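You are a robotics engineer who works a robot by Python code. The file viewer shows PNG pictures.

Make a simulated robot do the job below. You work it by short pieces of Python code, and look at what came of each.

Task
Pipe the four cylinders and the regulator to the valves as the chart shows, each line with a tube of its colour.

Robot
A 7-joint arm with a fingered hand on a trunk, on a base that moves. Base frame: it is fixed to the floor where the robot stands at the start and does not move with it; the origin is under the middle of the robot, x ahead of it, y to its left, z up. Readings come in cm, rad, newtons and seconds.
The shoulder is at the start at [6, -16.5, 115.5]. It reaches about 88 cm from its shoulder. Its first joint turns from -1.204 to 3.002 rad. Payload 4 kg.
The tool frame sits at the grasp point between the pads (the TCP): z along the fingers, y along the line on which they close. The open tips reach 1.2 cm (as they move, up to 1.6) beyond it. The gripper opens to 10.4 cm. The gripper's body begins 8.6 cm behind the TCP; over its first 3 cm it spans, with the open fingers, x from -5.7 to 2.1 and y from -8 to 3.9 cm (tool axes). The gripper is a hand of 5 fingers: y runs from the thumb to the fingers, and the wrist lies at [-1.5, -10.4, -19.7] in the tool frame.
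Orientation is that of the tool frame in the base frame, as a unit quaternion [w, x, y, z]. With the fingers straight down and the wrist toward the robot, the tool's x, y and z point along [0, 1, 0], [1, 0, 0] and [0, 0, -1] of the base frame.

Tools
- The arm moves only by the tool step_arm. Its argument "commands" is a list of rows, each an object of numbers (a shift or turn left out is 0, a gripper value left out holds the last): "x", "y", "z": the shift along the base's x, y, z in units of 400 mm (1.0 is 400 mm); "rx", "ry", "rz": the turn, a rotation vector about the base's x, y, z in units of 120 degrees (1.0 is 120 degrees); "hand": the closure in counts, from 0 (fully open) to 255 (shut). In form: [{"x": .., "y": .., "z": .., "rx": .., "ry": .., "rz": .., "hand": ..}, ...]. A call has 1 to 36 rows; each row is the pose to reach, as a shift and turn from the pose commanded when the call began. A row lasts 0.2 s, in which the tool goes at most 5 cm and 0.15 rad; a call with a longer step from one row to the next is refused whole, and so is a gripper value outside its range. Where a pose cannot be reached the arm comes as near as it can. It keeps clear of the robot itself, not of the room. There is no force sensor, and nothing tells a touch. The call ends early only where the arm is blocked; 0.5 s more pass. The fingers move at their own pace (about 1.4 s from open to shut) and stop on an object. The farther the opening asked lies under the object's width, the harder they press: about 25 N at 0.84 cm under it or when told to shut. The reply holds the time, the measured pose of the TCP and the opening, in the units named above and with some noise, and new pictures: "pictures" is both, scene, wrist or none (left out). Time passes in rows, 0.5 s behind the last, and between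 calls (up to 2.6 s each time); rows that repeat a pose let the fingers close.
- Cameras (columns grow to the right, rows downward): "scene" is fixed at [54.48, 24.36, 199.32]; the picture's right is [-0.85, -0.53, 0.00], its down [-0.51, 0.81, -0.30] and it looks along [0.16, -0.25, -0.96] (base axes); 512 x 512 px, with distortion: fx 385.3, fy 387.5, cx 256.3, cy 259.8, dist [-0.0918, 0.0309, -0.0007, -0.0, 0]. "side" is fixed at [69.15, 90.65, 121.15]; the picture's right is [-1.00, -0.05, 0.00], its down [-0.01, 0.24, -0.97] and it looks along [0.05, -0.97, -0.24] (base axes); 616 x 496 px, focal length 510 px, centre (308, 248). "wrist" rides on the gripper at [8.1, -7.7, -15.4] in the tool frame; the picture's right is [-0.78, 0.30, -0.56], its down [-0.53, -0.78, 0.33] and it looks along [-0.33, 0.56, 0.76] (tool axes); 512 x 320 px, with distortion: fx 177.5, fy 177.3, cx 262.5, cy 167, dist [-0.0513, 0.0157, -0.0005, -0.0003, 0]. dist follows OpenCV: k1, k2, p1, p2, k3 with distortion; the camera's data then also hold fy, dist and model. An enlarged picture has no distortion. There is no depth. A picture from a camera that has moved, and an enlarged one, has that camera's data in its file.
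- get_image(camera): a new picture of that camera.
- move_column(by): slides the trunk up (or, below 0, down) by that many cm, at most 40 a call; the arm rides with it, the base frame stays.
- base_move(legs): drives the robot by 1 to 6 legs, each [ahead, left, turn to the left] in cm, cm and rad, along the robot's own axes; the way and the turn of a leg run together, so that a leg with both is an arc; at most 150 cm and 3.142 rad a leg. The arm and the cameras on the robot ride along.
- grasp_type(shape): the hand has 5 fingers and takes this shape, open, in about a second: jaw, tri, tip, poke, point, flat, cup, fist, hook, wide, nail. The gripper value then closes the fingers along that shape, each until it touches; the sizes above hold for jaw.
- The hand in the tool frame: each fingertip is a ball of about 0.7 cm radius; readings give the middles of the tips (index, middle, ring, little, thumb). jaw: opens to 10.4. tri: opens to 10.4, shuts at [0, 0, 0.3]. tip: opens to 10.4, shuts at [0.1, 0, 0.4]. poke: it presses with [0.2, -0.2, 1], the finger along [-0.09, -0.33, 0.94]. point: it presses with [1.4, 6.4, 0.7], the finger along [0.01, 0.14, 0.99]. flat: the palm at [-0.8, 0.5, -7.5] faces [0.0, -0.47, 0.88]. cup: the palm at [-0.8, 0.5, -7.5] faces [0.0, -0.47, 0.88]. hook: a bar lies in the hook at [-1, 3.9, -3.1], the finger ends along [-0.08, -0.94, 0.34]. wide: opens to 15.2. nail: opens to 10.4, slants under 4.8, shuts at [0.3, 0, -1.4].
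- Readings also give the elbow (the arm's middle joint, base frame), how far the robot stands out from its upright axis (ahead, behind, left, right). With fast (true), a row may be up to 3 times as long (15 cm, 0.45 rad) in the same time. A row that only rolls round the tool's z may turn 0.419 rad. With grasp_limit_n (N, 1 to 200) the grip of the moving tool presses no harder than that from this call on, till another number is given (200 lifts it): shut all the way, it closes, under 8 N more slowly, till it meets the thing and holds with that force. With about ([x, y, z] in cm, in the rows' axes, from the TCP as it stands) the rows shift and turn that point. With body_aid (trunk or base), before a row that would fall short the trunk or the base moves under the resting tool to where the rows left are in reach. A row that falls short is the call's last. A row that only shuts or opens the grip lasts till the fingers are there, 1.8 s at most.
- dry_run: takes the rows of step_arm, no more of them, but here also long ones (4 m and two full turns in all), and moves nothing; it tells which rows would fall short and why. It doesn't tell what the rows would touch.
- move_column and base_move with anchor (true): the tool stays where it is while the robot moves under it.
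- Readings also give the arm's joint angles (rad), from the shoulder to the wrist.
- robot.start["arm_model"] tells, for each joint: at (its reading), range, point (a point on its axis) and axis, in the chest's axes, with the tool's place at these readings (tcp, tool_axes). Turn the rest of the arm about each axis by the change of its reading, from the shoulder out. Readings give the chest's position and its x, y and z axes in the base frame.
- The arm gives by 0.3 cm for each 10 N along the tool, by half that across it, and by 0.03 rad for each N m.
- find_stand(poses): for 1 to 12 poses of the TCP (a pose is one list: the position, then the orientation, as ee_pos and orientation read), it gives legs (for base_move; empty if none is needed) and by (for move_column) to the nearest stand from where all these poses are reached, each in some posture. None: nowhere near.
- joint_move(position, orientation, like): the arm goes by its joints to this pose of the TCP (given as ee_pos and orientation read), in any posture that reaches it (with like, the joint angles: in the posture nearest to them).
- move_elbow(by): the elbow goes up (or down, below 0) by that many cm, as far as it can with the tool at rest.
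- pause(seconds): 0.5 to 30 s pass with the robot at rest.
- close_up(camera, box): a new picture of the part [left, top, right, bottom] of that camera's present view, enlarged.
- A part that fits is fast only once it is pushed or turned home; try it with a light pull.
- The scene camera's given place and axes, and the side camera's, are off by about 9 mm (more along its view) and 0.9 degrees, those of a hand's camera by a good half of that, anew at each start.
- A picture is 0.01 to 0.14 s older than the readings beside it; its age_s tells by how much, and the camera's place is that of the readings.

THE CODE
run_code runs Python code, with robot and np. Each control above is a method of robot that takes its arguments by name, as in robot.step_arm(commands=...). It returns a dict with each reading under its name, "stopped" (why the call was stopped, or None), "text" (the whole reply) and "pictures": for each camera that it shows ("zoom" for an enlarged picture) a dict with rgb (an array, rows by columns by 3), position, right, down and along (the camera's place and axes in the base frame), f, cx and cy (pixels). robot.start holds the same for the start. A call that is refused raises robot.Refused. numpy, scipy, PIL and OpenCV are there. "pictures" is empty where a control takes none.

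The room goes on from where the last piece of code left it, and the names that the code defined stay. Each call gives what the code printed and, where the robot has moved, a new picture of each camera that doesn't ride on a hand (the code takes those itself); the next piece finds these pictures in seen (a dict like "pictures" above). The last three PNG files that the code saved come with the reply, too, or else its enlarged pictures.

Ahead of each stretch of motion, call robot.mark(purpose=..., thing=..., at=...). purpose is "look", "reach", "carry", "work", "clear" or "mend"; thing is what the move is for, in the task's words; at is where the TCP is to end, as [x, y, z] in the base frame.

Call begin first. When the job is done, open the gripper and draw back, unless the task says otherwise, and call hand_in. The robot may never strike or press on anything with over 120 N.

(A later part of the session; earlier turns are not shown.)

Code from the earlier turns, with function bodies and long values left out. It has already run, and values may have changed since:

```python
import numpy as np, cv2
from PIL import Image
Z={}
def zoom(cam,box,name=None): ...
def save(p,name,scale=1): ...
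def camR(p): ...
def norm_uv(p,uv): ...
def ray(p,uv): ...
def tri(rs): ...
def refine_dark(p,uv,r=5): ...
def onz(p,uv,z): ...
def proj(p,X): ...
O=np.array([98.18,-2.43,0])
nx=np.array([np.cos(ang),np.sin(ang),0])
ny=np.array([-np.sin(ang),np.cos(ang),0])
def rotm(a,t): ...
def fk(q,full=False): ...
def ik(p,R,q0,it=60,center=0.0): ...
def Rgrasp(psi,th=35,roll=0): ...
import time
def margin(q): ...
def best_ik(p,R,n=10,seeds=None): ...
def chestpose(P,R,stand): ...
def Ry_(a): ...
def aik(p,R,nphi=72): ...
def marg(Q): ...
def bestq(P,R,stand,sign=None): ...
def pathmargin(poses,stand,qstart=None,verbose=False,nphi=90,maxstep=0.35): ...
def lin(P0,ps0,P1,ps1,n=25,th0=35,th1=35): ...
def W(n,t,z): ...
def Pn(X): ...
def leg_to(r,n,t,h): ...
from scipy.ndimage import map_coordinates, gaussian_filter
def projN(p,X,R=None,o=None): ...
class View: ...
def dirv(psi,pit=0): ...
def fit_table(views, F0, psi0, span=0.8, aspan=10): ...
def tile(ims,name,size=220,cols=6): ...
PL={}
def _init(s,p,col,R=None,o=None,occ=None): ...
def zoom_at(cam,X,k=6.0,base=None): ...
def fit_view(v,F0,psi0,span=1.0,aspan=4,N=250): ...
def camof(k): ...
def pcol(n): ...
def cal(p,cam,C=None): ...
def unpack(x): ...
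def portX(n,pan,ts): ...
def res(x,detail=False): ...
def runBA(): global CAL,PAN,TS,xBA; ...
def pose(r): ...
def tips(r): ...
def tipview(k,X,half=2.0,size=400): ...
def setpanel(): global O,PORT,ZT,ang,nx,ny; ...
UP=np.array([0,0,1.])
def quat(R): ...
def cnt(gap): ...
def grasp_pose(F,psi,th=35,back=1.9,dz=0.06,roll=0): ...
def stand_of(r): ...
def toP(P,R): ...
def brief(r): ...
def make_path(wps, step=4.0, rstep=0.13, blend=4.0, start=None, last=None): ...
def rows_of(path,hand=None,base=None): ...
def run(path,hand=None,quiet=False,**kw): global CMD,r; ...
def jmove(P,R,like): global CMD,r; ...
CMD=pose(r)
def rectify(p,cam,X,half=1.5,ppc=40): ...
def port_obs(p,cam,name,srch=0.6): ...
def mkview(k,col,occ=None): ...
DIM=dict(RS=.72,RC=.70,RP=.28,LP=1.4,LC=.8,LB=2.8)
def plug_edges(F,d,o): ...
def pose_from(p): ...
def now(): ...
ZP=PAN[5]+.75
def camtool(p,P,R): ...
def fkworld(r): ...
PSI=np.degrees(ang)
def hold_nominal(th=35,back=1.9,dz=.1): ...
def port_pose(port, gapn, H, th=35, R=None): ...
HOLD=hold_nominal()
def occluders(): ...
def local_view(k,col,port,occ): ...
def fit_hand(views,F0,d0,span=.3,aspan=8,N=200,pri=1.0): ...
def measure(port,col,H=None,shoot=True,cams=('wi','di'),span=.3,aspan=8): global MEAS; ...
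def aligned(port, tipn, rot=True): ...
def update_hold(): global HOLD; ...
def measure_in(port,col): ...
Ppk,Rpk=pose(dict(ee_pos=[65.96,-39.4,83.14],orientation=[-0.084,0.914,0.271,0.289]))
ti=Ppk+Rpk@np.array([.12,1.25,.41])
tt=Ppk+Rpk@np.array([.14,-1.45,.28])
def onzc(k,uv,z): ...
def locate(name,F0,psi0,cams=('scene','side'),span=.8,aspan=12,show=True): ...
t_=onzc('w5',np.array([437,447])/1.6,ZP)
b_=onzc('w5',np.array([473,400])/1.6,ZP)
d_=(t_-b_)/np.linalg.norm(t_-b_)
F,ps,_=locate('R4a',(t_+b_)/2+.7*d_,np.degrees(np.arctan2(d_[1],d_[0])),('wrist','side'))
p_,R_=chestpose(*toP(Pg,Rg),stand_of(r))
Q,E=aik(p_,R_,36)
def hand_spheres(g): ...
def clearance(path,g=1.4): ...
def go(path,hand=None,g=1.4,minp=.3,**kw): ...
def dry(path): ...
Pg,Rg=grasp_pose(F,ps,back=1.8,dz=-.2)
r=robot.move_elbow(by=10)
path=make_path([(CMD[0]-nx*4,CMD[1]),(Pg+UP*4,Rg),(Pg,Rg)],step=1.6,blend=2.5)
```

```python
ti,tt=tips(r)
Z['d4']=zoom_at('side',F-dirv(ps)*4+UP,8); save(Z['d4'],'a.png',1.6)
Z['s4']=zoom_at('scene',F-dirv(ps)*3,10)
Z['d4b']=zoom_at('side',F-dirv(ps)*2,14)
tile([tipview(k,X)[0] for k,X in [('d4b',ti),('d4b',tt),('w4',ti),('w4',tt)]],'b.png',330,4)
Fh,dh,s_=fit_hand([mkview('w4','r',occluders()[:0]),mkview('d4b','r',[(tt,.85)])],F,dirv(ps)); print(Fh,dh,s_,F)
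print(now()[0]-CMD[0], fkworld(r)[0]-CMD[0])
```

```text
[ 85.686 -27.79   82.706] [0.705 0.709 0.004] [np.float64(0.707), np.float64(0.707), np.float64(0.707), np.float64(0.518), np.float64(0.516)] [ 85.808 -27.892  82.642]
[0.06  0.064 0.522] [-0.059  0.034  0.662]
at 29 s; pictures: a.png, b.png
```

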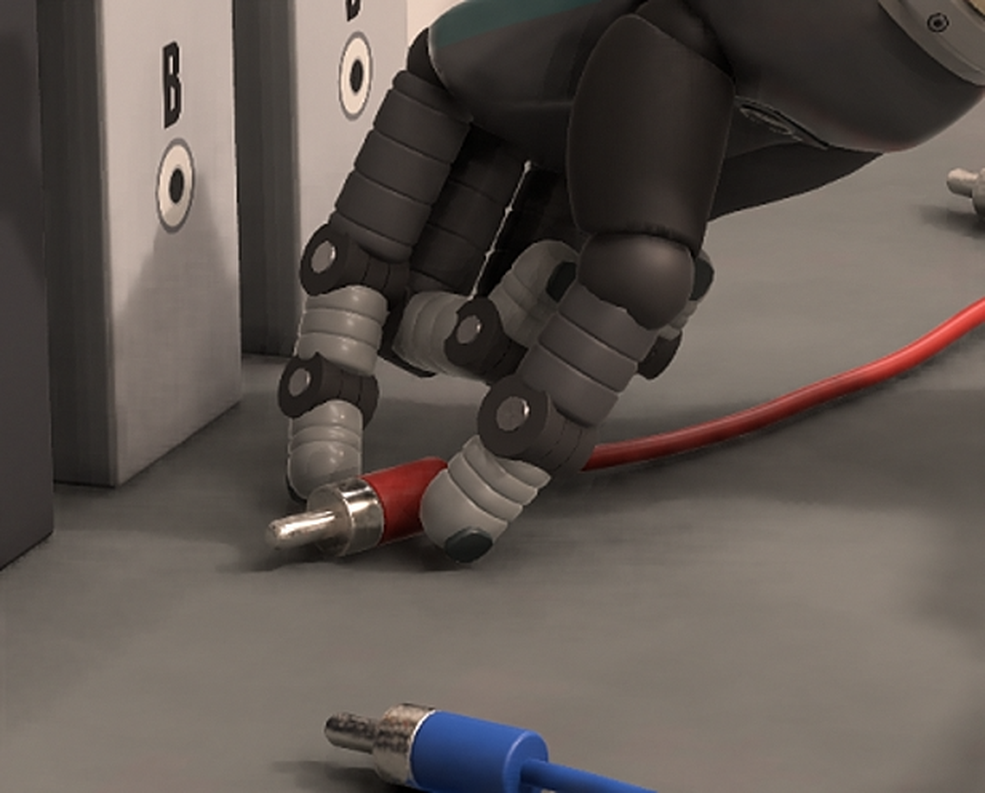

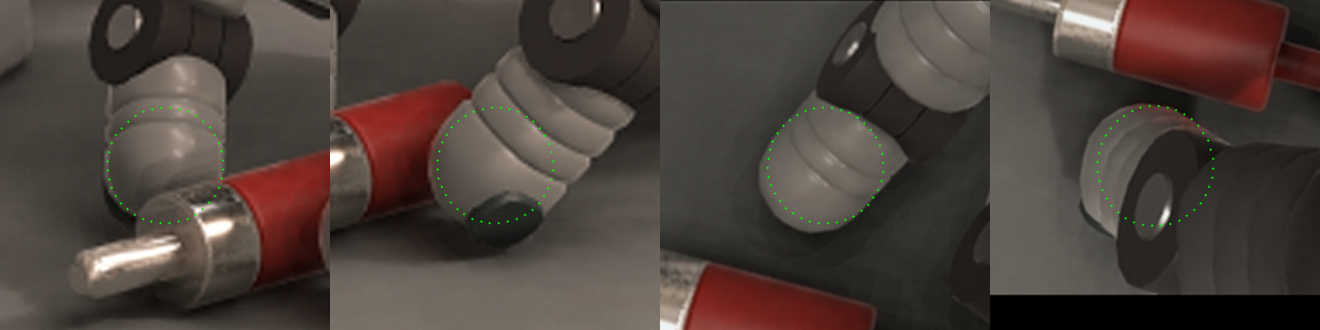

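```python
def seat_report(F,d,P=None,R=None):
    # offset of the plug axis from the line between the fingertips, using the wrist picture's own pose
    P,R=pose_from(Z['wi']); v=local_shift if False else 0
    t=np.array(r['fingertips']); G=P+R@((t[0]+t[4])/2)+SHW
    w=G-F; s=w@d; up=np.cross(d,R[:,1]); up*=np.sign(up[2]); print('pinch %.2f behind collar, %.2f above axis, tips apart %.2f'%(-s,w@up,t[0][1]-t[4][1]))
run([CMD],255); time.sleep(.8); print(r['fingertips'],[t[2] for t in tips(r)])
Z['w4']=zoom_at('wrist',F-dirv(ps),6); Z['d4']=zoom_at('side',F-dirv(ps)*2,12)
HOLD=hold_nominal(35,1.9,.4)
Pp,Rp=port_pose('CLAMPB',2.1,HOLD)
path=make_path([(CMD[0]+UP*4,CMD[1]),(Pp-nx*2,Rp),(Pp,Rp)],step=1.8,rstep=.11,blend=2.5)
go(path); print(r['fingertips']); time.sleep(.5)
F,d=measure('CLAMPB','r'); SHW=local_view('wi','r','CLAMPB',[])[2]; seat_report(F,d)
Image.fromarray(np.hstack([Z['w4']['rgb'],Z['d4']['rgb'][88:408]])).save('a.png')
```

```text
t 29.2 TCP(n,t,z) [ -6.12 -29.66  83.12] gap 1.12 q [0.899, 1.11, -1.138, 1.429, 1.061, -0.501, 1.182] elb [-52. -42. 106.] H 115.68 stopped None | err [ 0.24 -0.02  0.47] [ 0.08 -0.74  0.08]
[[0.1, 1.41, 0.55], [-0.74, -0.45, -4.78], [-2.58, -0.69, -5.52], [-3.73, -0.81, -6.21], [0.08, -1.56, 0.33]] [np.float64(82.74247127241313), np.float64(82.88520564272602)]
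clear: panel [3.1, 2.0, 0.0] bench [1.5, 1.0, 0.0]
t 33.1 TCP(n,t,z) [ -4.29 -33.53  88.34] gap 0.64 q [0.986, 0.857, -1.035, 1.489, 0.337, -1.506, 2.325] elb [-46. -37. 103.] H 115.52 stopped None | err [-0.04 -0.07  0.18] [-0.2   0.06  0.07]
[[0.2, 0.92, 0.54], [-0.83, -0.27, -5.85], [-2.45, -0.5, -6.6], [-3.71, -0.57, -7.11], [0.14, -1.35, 0.3]]
port match [(0.93, array([-0.12,  0.17, -0.11])), (0.9, array([-0.  , -0.  ,  0.01]))]
tip [-1.04  0.53  0.18] collar [-2.37  0.43  0.17] yaw 4.4 pitch 0.7 scores [0.4   0.399 0.397 0.317 0.317]
pinch 1.52 behind collar, 0.17 above axis, tips apart 2.27
at 33 s; pictures: scene, side, m.png, a.png
```

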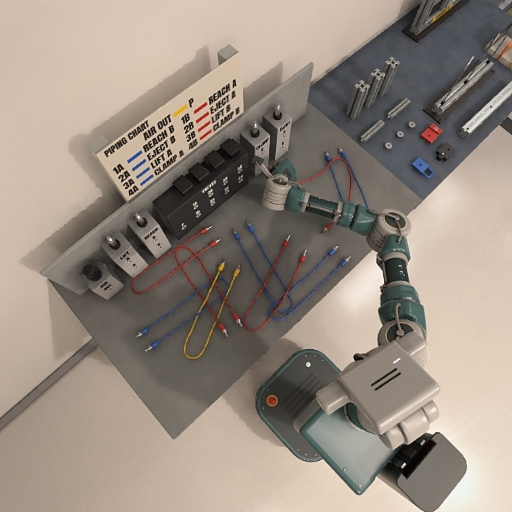

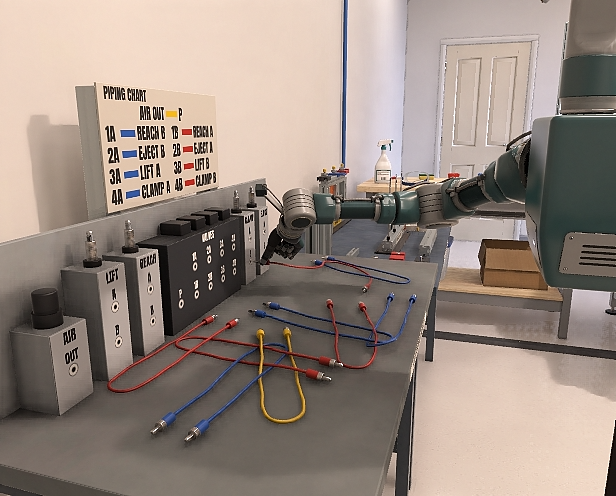

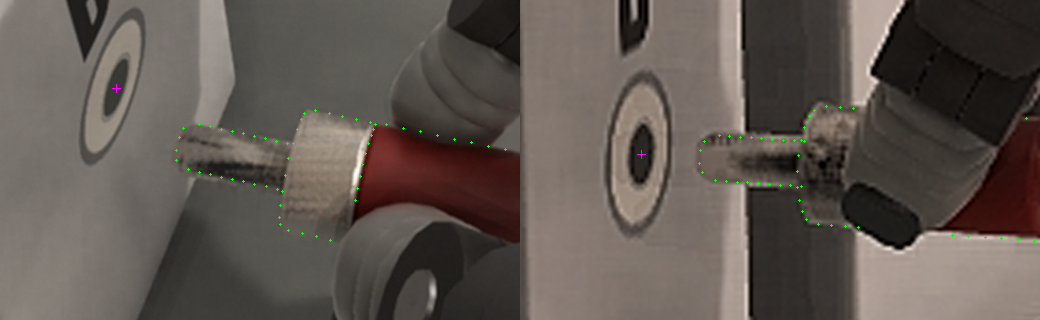

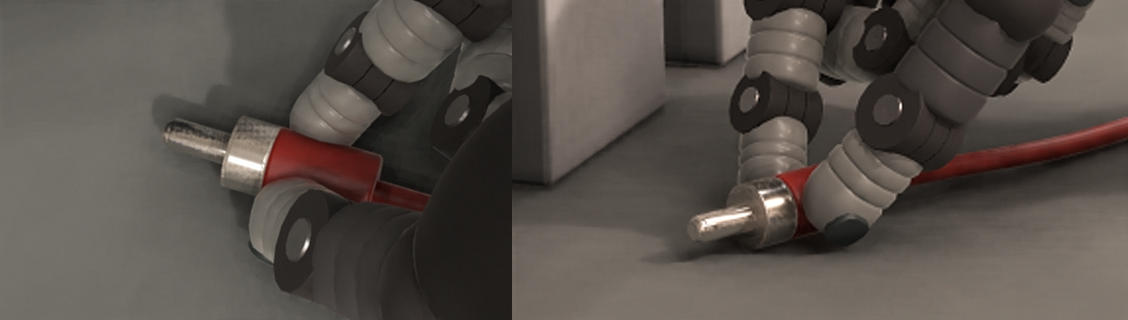

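```python
update_hold()
robot.mark(purpose='work',thing='push the red plug home in CLAMP B',at=aligned('CLAMPB',1.34)[0].round(1).tolist())
T1=aligned('CLAMPB',-0.6); T=aligned('CLAMPB',-0.3)
run(make_path([T1,T],step=.6,rstep=.06,blend=.2)); time.sleep(.4)
F,d=measure('CLAMPB','r'); SHW=local_view('wi','r','CLAMPB',[])[2]; seat_report(F,d)
```

```text
t 34.2 TCP(n,t,z) [ -3.64 -33.67  88.04] gap 0.64 q [1.007, 0.803, -1.031, 1.412, 0.326, -1.557, 2.347] elb [-44. -36. 103.] H 115.52 stopped None | err [-0.06  0.08  0.03] [ 0.07  0.07 -0.18]
port match [(0.45, array([0., 0., 0.])), (0.9, array([ 0., -0.,  0.]))]
tip [-0.14 -0.11 -0.11] collar [-1.48 -0.1  -0.09] yaw -0.7 pitch -1.0 scores [0.346 0.346 0.346 0.346 0.284]
pinch 1.54 behind collar, 0.33 above axis, tips apart 2.27
at 34 s; pictures: scene, side, m.png
```

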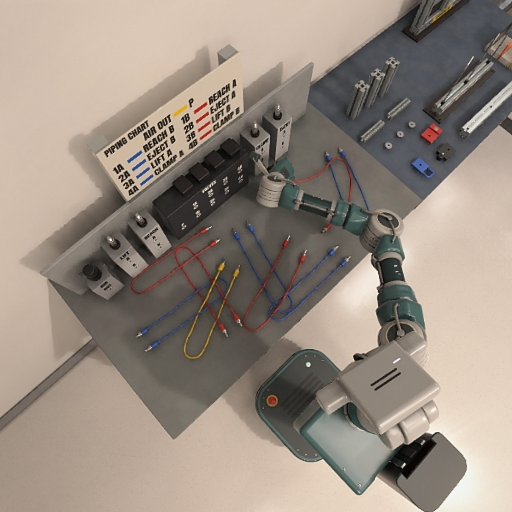

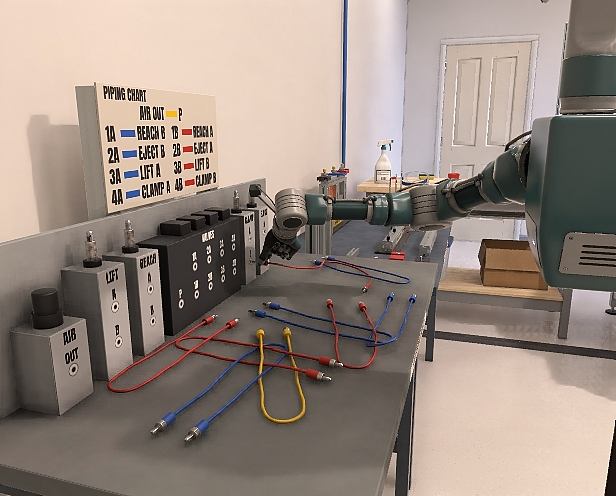

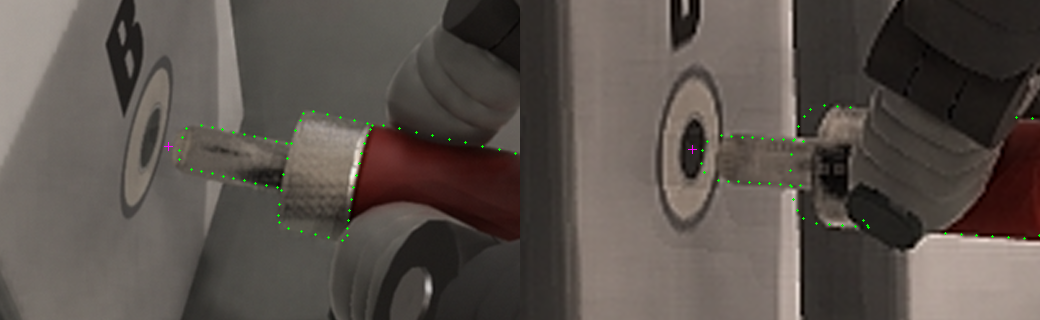

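```python
def port_obs(p,cam,name,srch=0.45,mask_pin=None):
    X=PORT[name]; R,o=cal(p,cam); q0=projN(p,X,R,o)[0]; s=p['f']/((X-o)@R[:,2]); h=int(1.05*s)+2; m=int(srch*s)+2; ss=3
    u0,v0=int(round(q0[0])),int(round(q0[1]))
    g=(np.arange((2*h+1)*ss)-(ss-1)/2)/ss-h; uu,vv=np.meshgrid(g+u0,g+v0)
    D=np.stack([(uu-p['cx'])/p['f'],(vv-p['cy'])/p['f'],np.ones_like(uu)],-1)@R.T
    Y=o+D*(((X-o)@nx)/(D@nx))[...,None]; rr=np.linalg.norm(Y-X,axis=-1)
    T=np.where(rr<.34,0,np.where(rr<.40,.5,np.where(rr<.85,1.,.4))); M=(rr<.93).astype(float)
    if mask_pin is not None:
        a,b=projN(p,np.array([mask_pin[0]+(DIM['LP']-.15)*mask_pin[1],mask_pin[0]-2*mask_pin[1]]),R,o); t=np.clip(((uu-a[0])*(b-a)[0]+(vv-a[1])*(b-a)[1])/((b-a)@(b-a)),0,1)
        M*=np.hypot(uu-a[0]-t*(b-a)[0],vv-a[1]-t*(b-a)[1])>.36*s
    dn=lambda A:cv2.resize(A.astype(np.float32),(2*h+1,2*h+1),interpolation=cv2.INTER_AREA)
    T=gaussian_filter(dn(T),.9); M=(dn(M)>.5).astype(np.float32)
    I=cv2.getRectSubPix(p['rgb'].astype(np.float32).mean(2),(2*(h+m)+1,2*(h+m)+1),(u0,v0))
    c=np.nan_to_num(cv2.matchTemplate(I,T,cv2.TM_CCOEFF_NORMED,mask=M),posinf=0,neginf=0); iy,ix=np.unravel_index(c.argmax(),c.shape)
    sub=lambda a,b,cc:.5*(a-cc)/(a-2*b+cc)
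    dx,dy=(sub(*c[iy,ix-1:ix+2]),sub(*c[iy-1:iy+2,ix])) if 0<ix<2*m and 0<iy<2*m else (0,0)
    q=q0+[ix+dx-m,iy+dy-m]; d=R@norm_uv(p,q); d/=np.linalg.norm(d); Xo=o+d*((X-o)@d)
    return q,Xo,c.max(),None
def local_view(k,col,port,occ,pin=None):
    cam=camof(k); q,Xo,c,_=port_obs(Z[k],cam,port,mask_pin=pin); R,o=cal(Z[k],cam); sh=PORT[port]-Xo
    if c<.6: sh=np.zeros(3)
    return View(Z[k],col,R,o+sh,occ),c,sh
def measure(port,col,H=None,shoot=True,cams=('wi','di'),span=.3,aspan=8,out='m.png'):
    global MEAS,SHW,MOK,MIMG
    H=H or HOLD; F0=CMD[0]+CMD[1]@H[0]; d0=CMD[1]@H[1]; X=(PORT[port]+F0)/2-nx*.4
    if shoot:
        for k in cams: Z[k]=zoom_at(camof(k),X,6)
    occ=occluders(); lv=[local_view(k,col,port,occ,(F0,d0)) for k in cams]; views=[v for v,c,s in lv]; SHW=lv[0][2]
    F,d,sc_=fit_hand(views,F0,d0,span,aspan); tip=F+DIM['LP']*d
    e=lambda X:(Pn(X)-Pn(PORT[port])).round(2)
    P,R=pose_from(Z['wi']); t=np.array(r['fingertips']); w=P+R@((t[0]+t[4])/2)+SHW-F; up=np.cross(d,R[:,1]); up*=np.sign(up[2])
    print(port,'tip',e(tip),'yaw %.1f pitch %.1f'%(np.degrees(np.arctan2(d@ny,d@nx)),np.degrees(np.arcsin(d[2]))),'| pinch back %.2f up %.2f'%(-w@d,w@up),'| match',[round(float(c),2) for v,c,s in lv],SHW.round(2),'fit',np.array(sc_[:3]))
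    ims=[]
    for v in views:
        s=440/(6*v.pxcm); big=v.draw(F,d,s,None,[PORT[port]]); c=(projN(v.p,F+.4*d,v.R,v.o)[0]*s).astype(int)
        ims.append(np.array(Image.fromarray(big).crop((c[0]-220,c[1]-120,c[0]+220,c[1]+120))))
    MIMG=np.hstack(ims); MOK=min(c for v,c,s in lv)>.6 and sc_[0]>.3
    if out: Image.fromarray(MIMG).save(out)
    MEAS=(F,d); return F,d
F,d=measure('CLAMPB','r')
```

```text
CLAMPB tip [-0.39 -0.04 -0.12] yaw -0.1 pitch -0.7 | pinch back 1.53 up 0.28 | match [0.84, 0.87] [-0.22  0.09 -0.07] fit [0.384 0.384 0.383]
at 34 s; pictures: m.png
```

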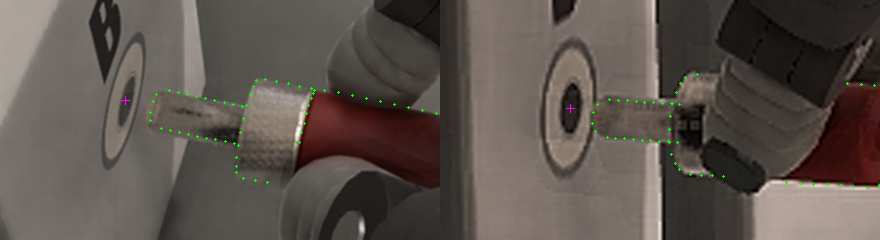

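```python
update_hold()
P0=CMD[0]+UP*.07+ny*.02; R_=CMD[1]
run([(P0+nx*s,R_) for s in(.25,.5,.72)]); time.sleep(.3); print(r['fingertips'])
X=PORT['CLAMPB']-nx*1.0
def look_in(port,name='a.png'):
    X=PORT[port]-nx*1.0; Z['wi']=zoom_at('wrist',X,8); Z['di']=zoom_at('side',X,18)
    im=np.hstack([Z['wi']['rgb'],Z['di']['rgb'][88:408]])
    if name: Image.fromarray(im).save(name)
    return im
_=look_in('CLAMPB')
```

```text
t 35.3 TCP(n,t,z) [ -2.89 -33.62  88.16] gap 0.47 q [1.018, 0.784, -1.031, 1.377, 0.321, -1.545, 2.335] elb [-43. -35. 103.] H 115.52 stopped None | err [-0.03  0.1   0.08] [ 0.07  0.07 -0.18]
[[0.1, 0.19, 0.34], [-0.83, -0.27, -5.78], [-2.48, -0.47, -6.51], [-3.71, -0.57, -7.11], [0.22, -0.75, 0.09]]
at 35 s; pictures: scene, side, a.png
```

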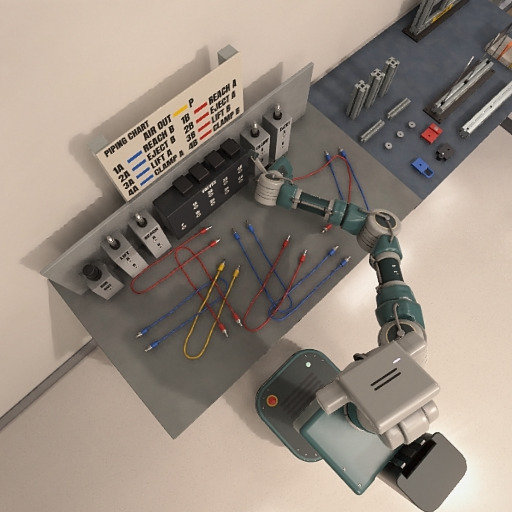

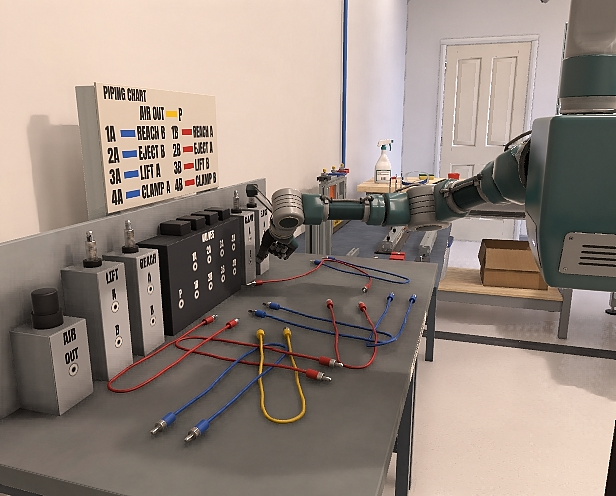

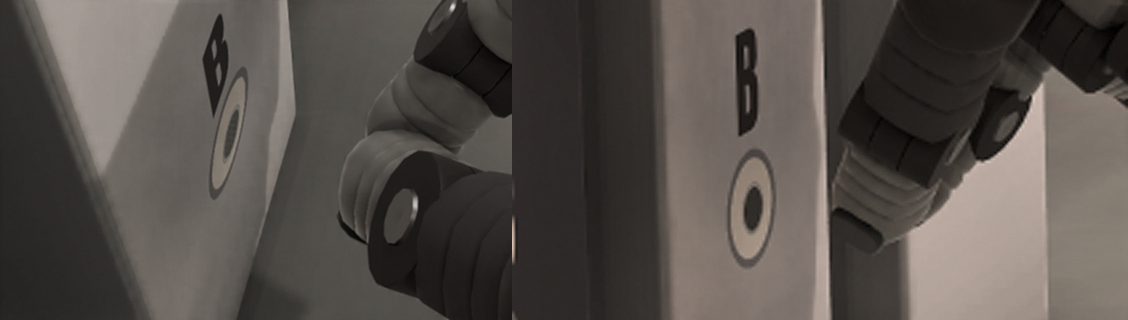

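```python
Z['w5']=robot.get_image(camera='wrist')['pictures']['wrist']
Z['w6']=zoom_at('wrist',W(-3,-30,82.6),2.5); save(Z['w6'],'a.png',1.6)
Z['d5']=zoom('side',[225,255,305,305]); save(Z['d5'],'b.png',1.2)
Z['d6']=zoom_at('side',PORT['OUT'],30); save(Z['d6'],'c.png')
```

```text
at 35 s; pictures: a.png, b.png, c.png
```

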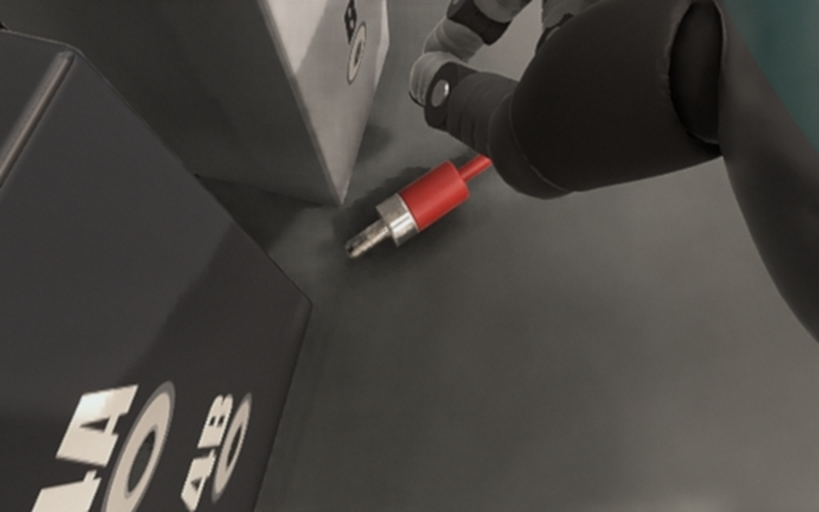

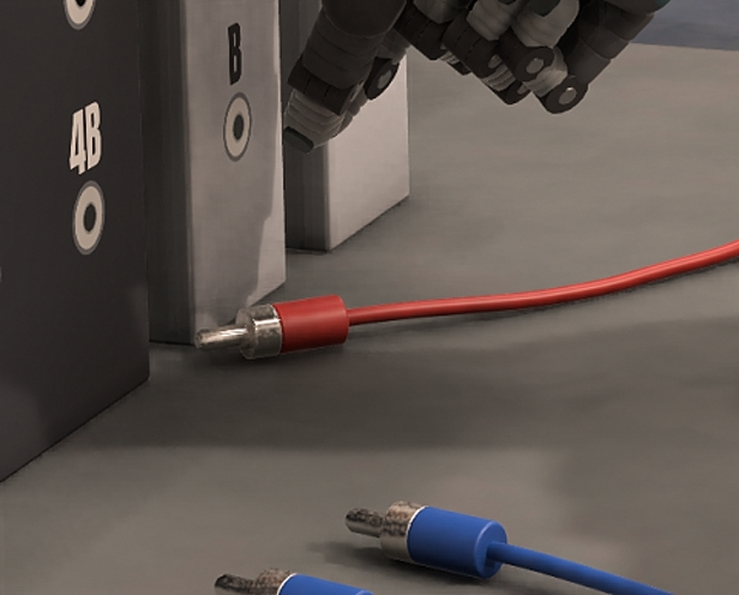

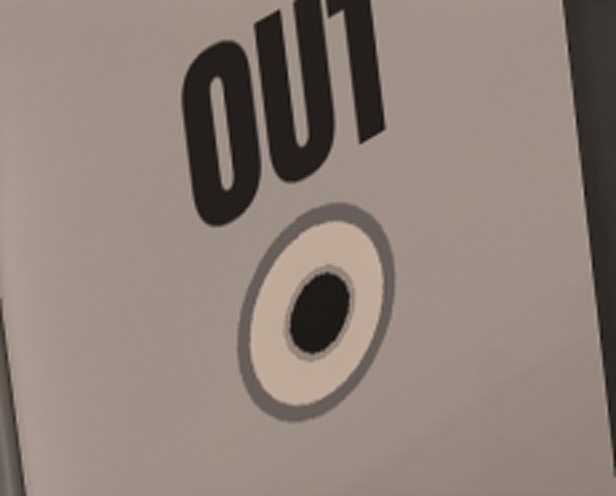

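```python
t_=onzc('w6',np.array([348,250])/1.6,ZP); b_=onzc('w6',np.array([462,175])/1.6,ZP); d_=(t_-b_)/np.linalg.norm(t_-b_)
F,ps,_=locate('R4a',(t_+b_)/2+.7*d_,np.degrees(np.arctan2(d_[1],d_[0])),('wrist','side'),.4,6)
for dps in(0,-8,-15):
  for th in(35,42):
    Pg,Rg=grasp_pose(F-2.0*dirv(ps)+2.0*dirv(ps+dps),ps+dps,th,back=2.0,dz=.15); print(dps,th,Pn(Pg)); clearance([(Pg,Rg)],2.1)
```

```text
R4a [ -1.54 -30.18  82.64] psi 45.1 score 0.4
0 35 [ -3.143 -31.793  83.005]
clear: panel [0.4, 1.0, 0.0] bench [1.1, 1.0, 0.0]
0 42 [ -3.16 -31.81  82.97]
clear: panel [0.5, 1.0, 0.0] bench [0.4, 10.0, 0.0]
-8 35 [ -3.168 -31.765  83.005]
clear: panel [0.8, 1.0, 0.0] bench [1.1, 1.0, 0.0]
-8 42 [ -3.187 -31.779  82.97 ]
clear: panel [0.9, 1.0, 0.0] bench [0.4, 10.0, 0.0]
-15 35 [ -3.186 -31.737  83.005]
clear: panel [1.1, 1.0, 0.0] bench [1.1, 1.0, 0.0]
-15 42 [ -3.207 -31.749  82.97 ]
clear: panel [1.2, 1.0, 0.0] bench [0.4, 10.0, 0.0]
at 35 s; pictures: l.png
```

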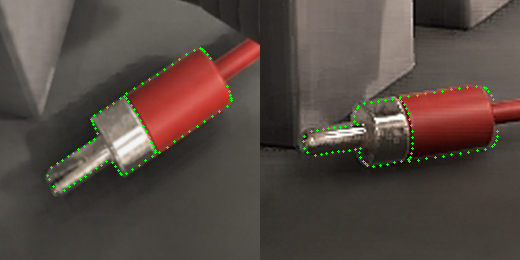

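```python
ps_=ps-5
Pg,Rg=grasp_pose(F-2.0*dirv(ps)+2.0*dirv(ps_),ps_,33,back=2.0,dz=0)
robot.mark(purpose='mend',thing='red tube plug that slipped out',at=Pg.round(1).tolist())
r=robot.grasp_type(shape='nail'); print(r['fingertips'],r['finger_gap'])
path=make_path([(CMD[0]-nx*1.5,CMD[1]),(Pg+UP*4-nx*1.0,Rg)],step=1.0,rstep=.1,blend=1.5)
path=[CMD]*3+path
go(path,cnt(2.0),2.2,minp=0); time.sleep(.5); print(r['fingertips'],r['finger_gap'])
Z['w4']=zoom_at('wrist',CMD[0],5); Z['d4']=zoom_at('side',CMD[0]+UP,12); Z['s4']=zoom_at('scene',CMD[0],12)
save(Z['w4'],'a.png',1.6); save(Z['d4'],'b.png',1.3)
```

```text
[[0.03, 4.94, 0.48], [-0.86, -0.32, -4.69], [-2.53, -0.7, -5.61], [-3.6, -0.75, -6.23], [-0.04, -5.76, 0.21]] 9.47
clear: panel [1.6, 1.0, 12.0] bench [5.0, 1.0, 12.0]
t 41.5 TCP(n,t,z) [ -4.18 -31.82  87.07] gap 2.09 q [0.934, 1.061, -1.044, 1.51, 0.667, -0.873, 1.7] elb [-51. -41. 105.] H 115.48 stopped None | err [-0.04 -0.04  0.21] [ 0.06 -0.22  0.13]
[[0.28, 1.68, -1.45], [-0.86, -0.32, -4.69], [-2.47, -0.73, -5.59], [-3.6, -0.75, -6.23], [0.31, -1.77, -1.51]] 2.09
at 41 s; pictures: scene, side, a.png, b.png
```

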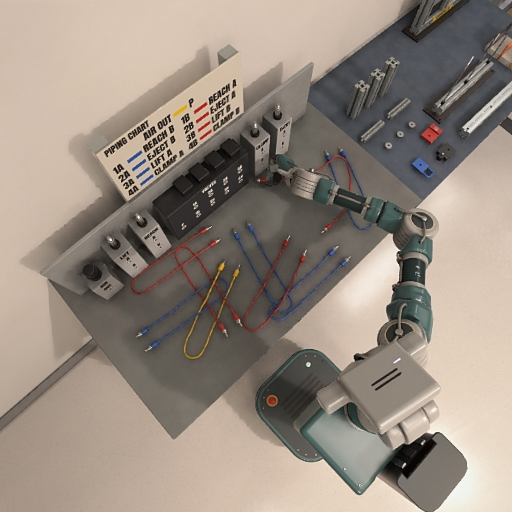

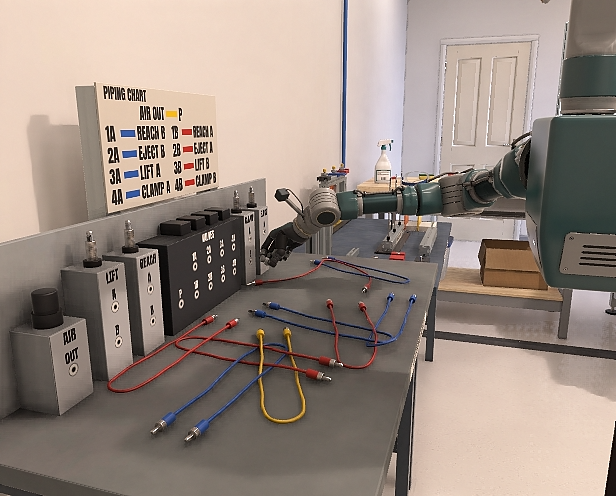

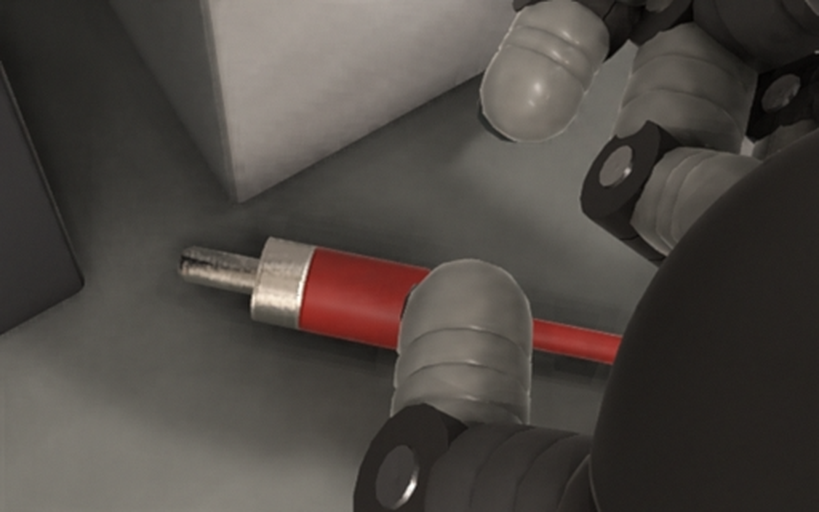

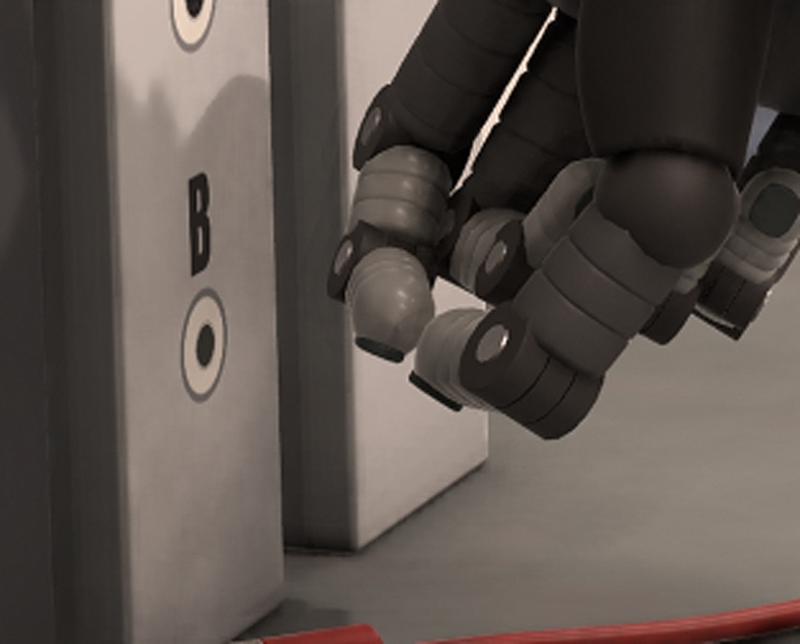

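```python
run(make_path([(CMD[0]-nx*2.2,CMD[1])],step=1.5),quiet=True)
r=robot.grasp_type(shape='tip')
Pg,Rg=grasp_pose(F-2.0*dirv(ps)+2.0*dirv(ps_),ps_,38,back=2.0,dz=-.2)
path=[CMD]*4+make_path([(Pg+UP*2.5-nx*.3,Rg),(Pg,Rg)],step=1.0,blend=1.5)
clearance(path[:-2],2.2)
run(path,cnt(2.2)); print(r['fingertips'],[t[2] for t in tips(r)])
Z['w4']=zoom_at('wrist',F-dirv(ps),6); Z['d4']=zoom_at('side',F-dirv(ps)*2,12)
Image.fromarray(np.hstack([Z['w4']['rgb'],Z['d4']['rgb'][88:408]])).save('a.png')
```

```text
clear: panel [0.7, 1.0, 9.0] bench [1.4, 10.0, 9.0]
t 47.8 TCP(n,t,z) [ -3.36 -31.74  82.99] gap 2.29 q [0.846, 1.019, -1.044, 1.419, 0.574, -0.689, 1.796] elb [-50. -40. 104.] H 115.67 stopped None | err [-0.17  0.09  0.35] [-0.16 -0.43  0.14]
[[-0.02, 1.67, 0.45], [-0.86, -0.32, -4.69], [-2.47, -0.73, -5.59], [-3.6, -0.75, -6.23], [0.14, -1.93, 0.28]] [np.float64(82.6339917760446), np.float64(82.84621766001987)]
at 48 s; pictures: scene, side, a.png
```

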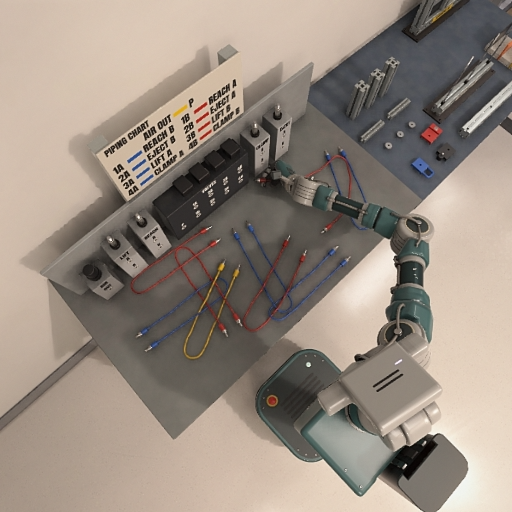

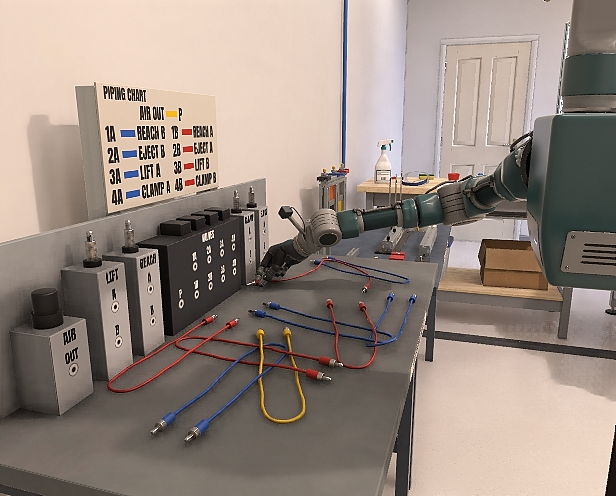

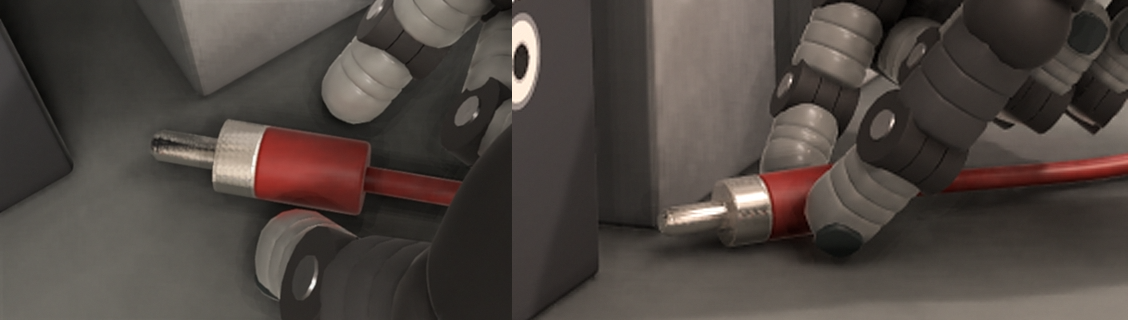

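```python
run([CMD],255); time.sleep(.5)
HOLD=hold_nominal(38,1.9,.25)
Pp,Rp=port_pose('CLAMPB',2.1,HOLD,38)
path=make_path([(CMD[0]+UP*3-nx*1.5,CMD[1]),(Pp-nx*1,Rp),(Pp,Rp)],step=1.3,rstep=.1,blend=2)
go(path,minp=0); print(r['fingertips']); time.sleep(.5)
F,d=measure('CLAMPB','r')
```

```text
t 48.5 TCP(n,t,z) [ -3.18 -31.84  83.13] gap 1.07 q [0.848, 1.018, -1.045, 1.417, 0.576, -0.689, 1.794] elb [-51. -40. 104.] H 115.66 stopped None | err [-0.02 -0.06  0.49] [-0.08 -0.45  0.3 ]
clear: panel [1.1, 1.0, 0.0] bench [1.0, 10.0, 0.0]
t 51.3 TCP(n,t,z) [ -4.29 -33.33  87.79] gap 1.03 q [0.93, 0.855, -0.979, 1.511, 0.283, -1.487, 2.347] elb [-46. -37. 102.] H 115.43 stopped None | err [ 0.03  0.12 -0.2 ] [0.24 0.44 0.06]
[[0.09, 1.06, 0.36], [-0.71, -0.22, -5.8], [-2.5, -0.38, -6.6], [-3.72, -0.49, -7.03], [0.09, -1.21, 0.23]]
CLAMPB tip [-0.78  0.51 -0.18] yaw 4.1 pitch -2.0 | pinch back 1.93 up 0.17 | match [0.89, 0.84] [-0.1   0.08 -0.07] fit [0.399 0.351 0.351]
at 51 s; pictures: scene, side, m.png
```

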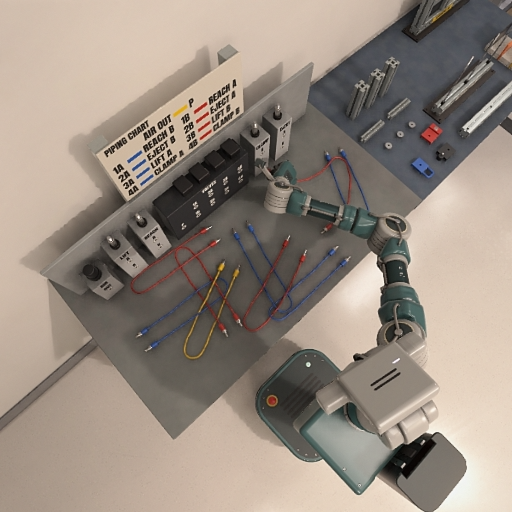

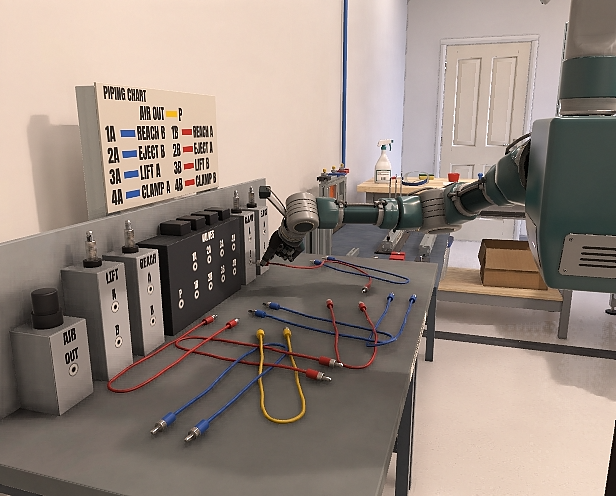

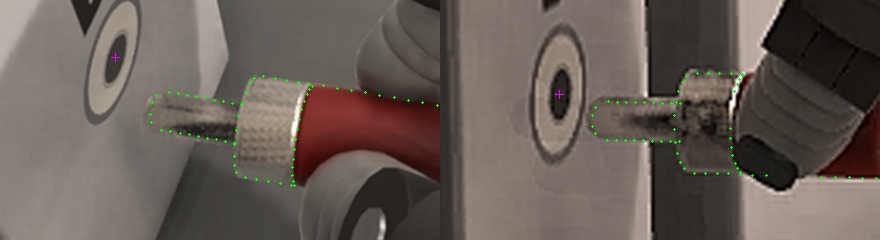

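```python
_pts=View.pts
def pts2(s,F,d):
    a,n,G,vis=_pts(s,F,d); X,_,_=plug_edges(F,d,s.o)
    if getattr(s,'wall',False): vis=vis&((X-O)@nx<-.05)
    return a,n,G,vis
View.pts=pts2
_lv=local_view
def local_view(*a,**k):
    v,c,sh=_lv(*a,**k); v.wall=True; return v,c,sh
def tiperr(port): F,d=MEAS; return Pn(F+DIM['LP']*d)-Pn(PORT[port])
update_hold()
robot.mark(purpose='work',thing='push the red plug home in CLAMP B',at=aligned('CLAMPB',1.34)[0].round(1).tolist())
T=aligned('CLAMPB',-0.45); T=(T[0]-UP*.18+ny*.05,T[1])
run(make_path([T],step=.5,rstep=.05),quiet=True); time.sleep(.3)
ims=[]
measure('CLAMPB','r',out=None); update_hold(); ims.append(MIMG)
for goal in(-.3,-.17):
    e=tiperr('CLAMPB'); T=(CMD[0]+nx*(goal-e[0])*.9-ny*e[1]*.6-UP*e[2]*.6,CMD[1]); print('step',(Pn(T[0])-Pn(CMD[0])).round(2))
    run([T],quiet=True); time.sleep(.3); measure('CLAMPB','r',out=None,span=.15,aspan=3); update_hold(); ims.append(MIMG); print(r['fingertips'][0],r['fingertips'][4],(pose(r)[0]-CMD[0]).round(2))
Image.fromarray(np.vstack(ims)).save('a.png')
```

```text
CLAMPB tip [-0.33 -0.15  0.01] yaw -1.6 pitch 3.0 | pinch back 2.02 up 0.33 | match [0.87, 0.91] [-0.04  0.16 -0.1 ] fit [0.426 0.426 0.426]
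step [ 0.03  0.09 -0.  ]
CLAMPB tip [-0.33 -0.15  0.02] yaw -1.9 pitch 2.9 | pinch back 2.01 up 0.31 | match [0.9, 0.88] [-0.03  0.15 -0.09] fit [0.441 0.441 0.441]
[0.09, 1.06, 0.36] [0.23, -1.21, 0.15] [ 0.07 -0.13  0.11]
step [ 0.14  0.09 -0.01]
CLAMPB tip [-0.22  0.03  0.03] yaw -2.0 pitch 3.4 | pinch back 1.95 up 0.27 | match [0.88, 0.85] [-0.05  0.12 -0.08] fit [0.475 0.475 0.475]
[0.09, 1.06, 0.36] [0.32, -1.24, 0.23] [ 0.04 -0.1   0.04]
at 54 s; pictures: scene, side, a.png
```

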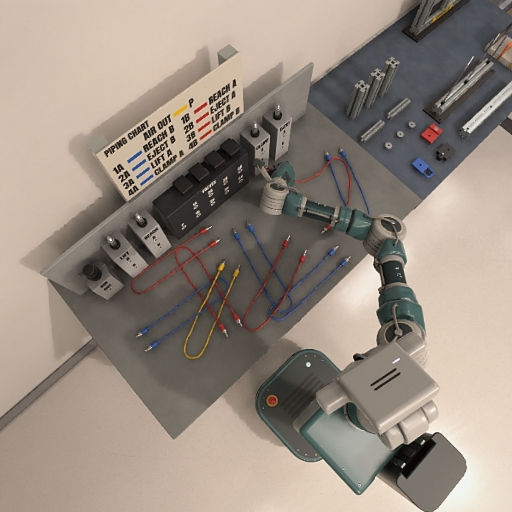

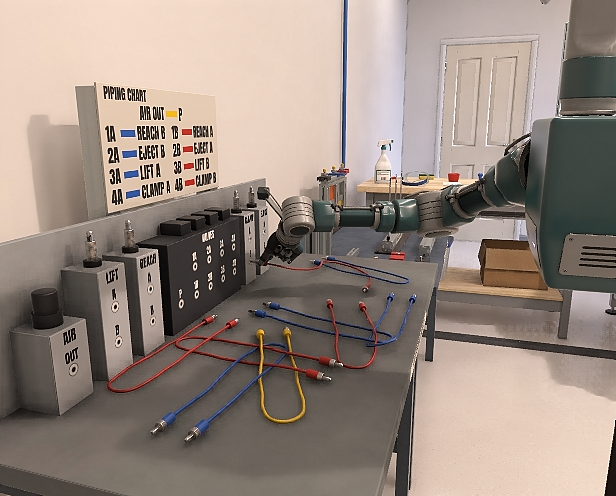

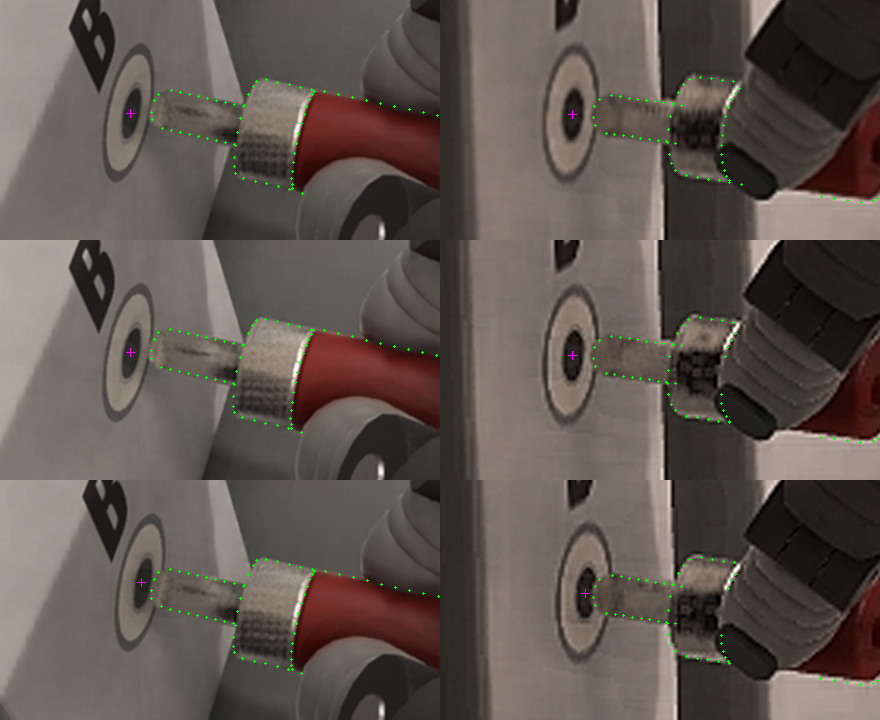

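```python
measure('CLAMPB','r',out='a.png',span=.15,aspan=3)
Z['w4']=zoom_at('wrist',CMD[0]+UP,5); Z['d4']=zoom_at('side',CMD[0]+UP,14)
save(Z['w4'],'b.png',1.5); save(Z['d4'],'c.png',1.2); print(r['text'][:420])
```

```text
CLAMPB tip [-0.22  0.04  0.03] yaw -1.5 pitch 3.4 | pinch back 1.95 up 0.27 | match [0.89, 0.85] [-0.05  0.12 -0.08] fit [0.471 0.471 0.471]
t: 53.3
ee_pos: [85.86, -33.77, 87.9]
orientation: [0.057, 0.926, -0.158, 0.337]
finger_gap: 1.02
shape: tip
fingertips: [[0.09, 1.06, 0.36], [-0.71, -0.22, -5.8], [-2.5, -0.38, -6.6], [-3.72, -0.49, -7.03], [0.32, -1.24, 0.23]]
joint angles: [0.925, 0.82, -0.976, 1.484, 0.23, -1.52, 2.423]
elbow: [44.68, -25.61, 101.5]
joints allow a turn about the tool's z of: [2.269, -6.283]
trunk travel left (down, up): [-65.0, 2
at 54 s; pictures: a.png, b.png, c.png
```

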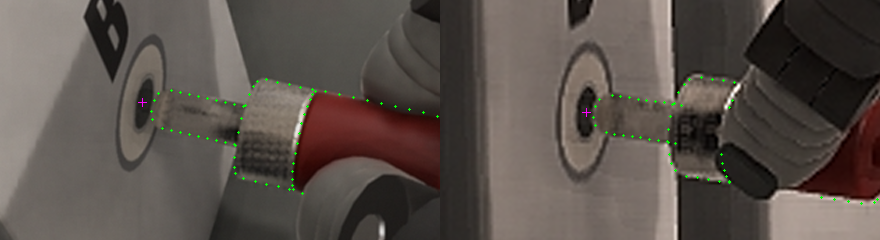

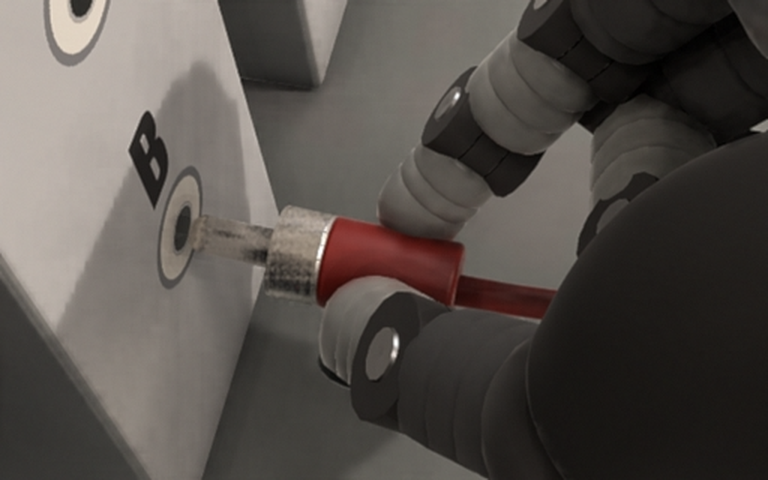

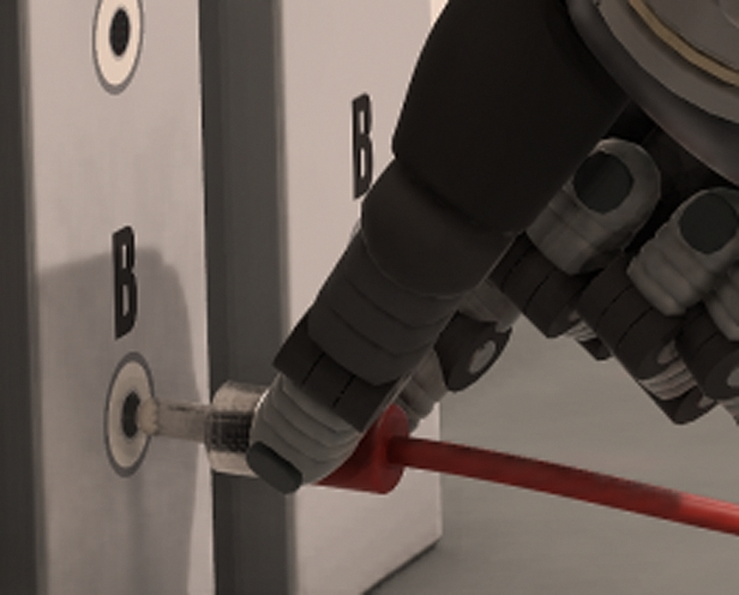

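```python
update_hold(); ims=[]
def creep(port,col,n,ds=.12,lim=12,gain=.5):
    global ims
    for i in range(n):
        e=tiperr(port); g=gain if e[0]<.05 else 0
        T=(CMD[0]+nx*ds-ny*e[1]*g-UP*e[2]*g,CMD[1])
        run([T],quiet=True,grasp_limit_n=lim); measure(port,col,out=None,span=.15,aspan=3); update_hold(); ims.append(MIMG)
        print('   ',r['t'],r['fingertips'][0],r['fingertips'][4],(pose(r)[0]-CMD[0]).round(2),'cmd n',Pn(CMD[0])[0].round(2))
        e2=tiperr(port)
        if not MOK or (e2[0]-e[0]<ds*.25 and e2[0]>-.12): print('not following'); break
creep('CLAMPB','r',4)
Image.fromarray(np.vstack(ims)).save('a.png')
```

```text
CLAMPB tip [-0.05  0.11 -0.1 ] yaw 0.3 pitch 4.9 | pinch back 1.98 up 0.28 | match [0.73, 0.66] [-0.14  0.08 -0.08] fit [0.457 0.457 0.457]
    54.2 [0.09, 1.06, 0.36] [0.16, -1.31, 0.3] [ 0.1   0.06 -0.01] cmd n -3.71
CLAMPB tip [-0.21  0.33 -0.06] yaw 8.6 pitch 3.5 | pinch back 1.67 up 0.29 | match [0.86, 0.8] [-0.14  0.21 -0.15] fit [0.112 0.112 0.112]
    57.7 [0.4, 0.24, 0.47] [0.0, -0.49, 0.22] [ 0.01  0.06 -0.02] cmd n -3.59
not following
at 58 s; pictures: scene, side, a.png
```

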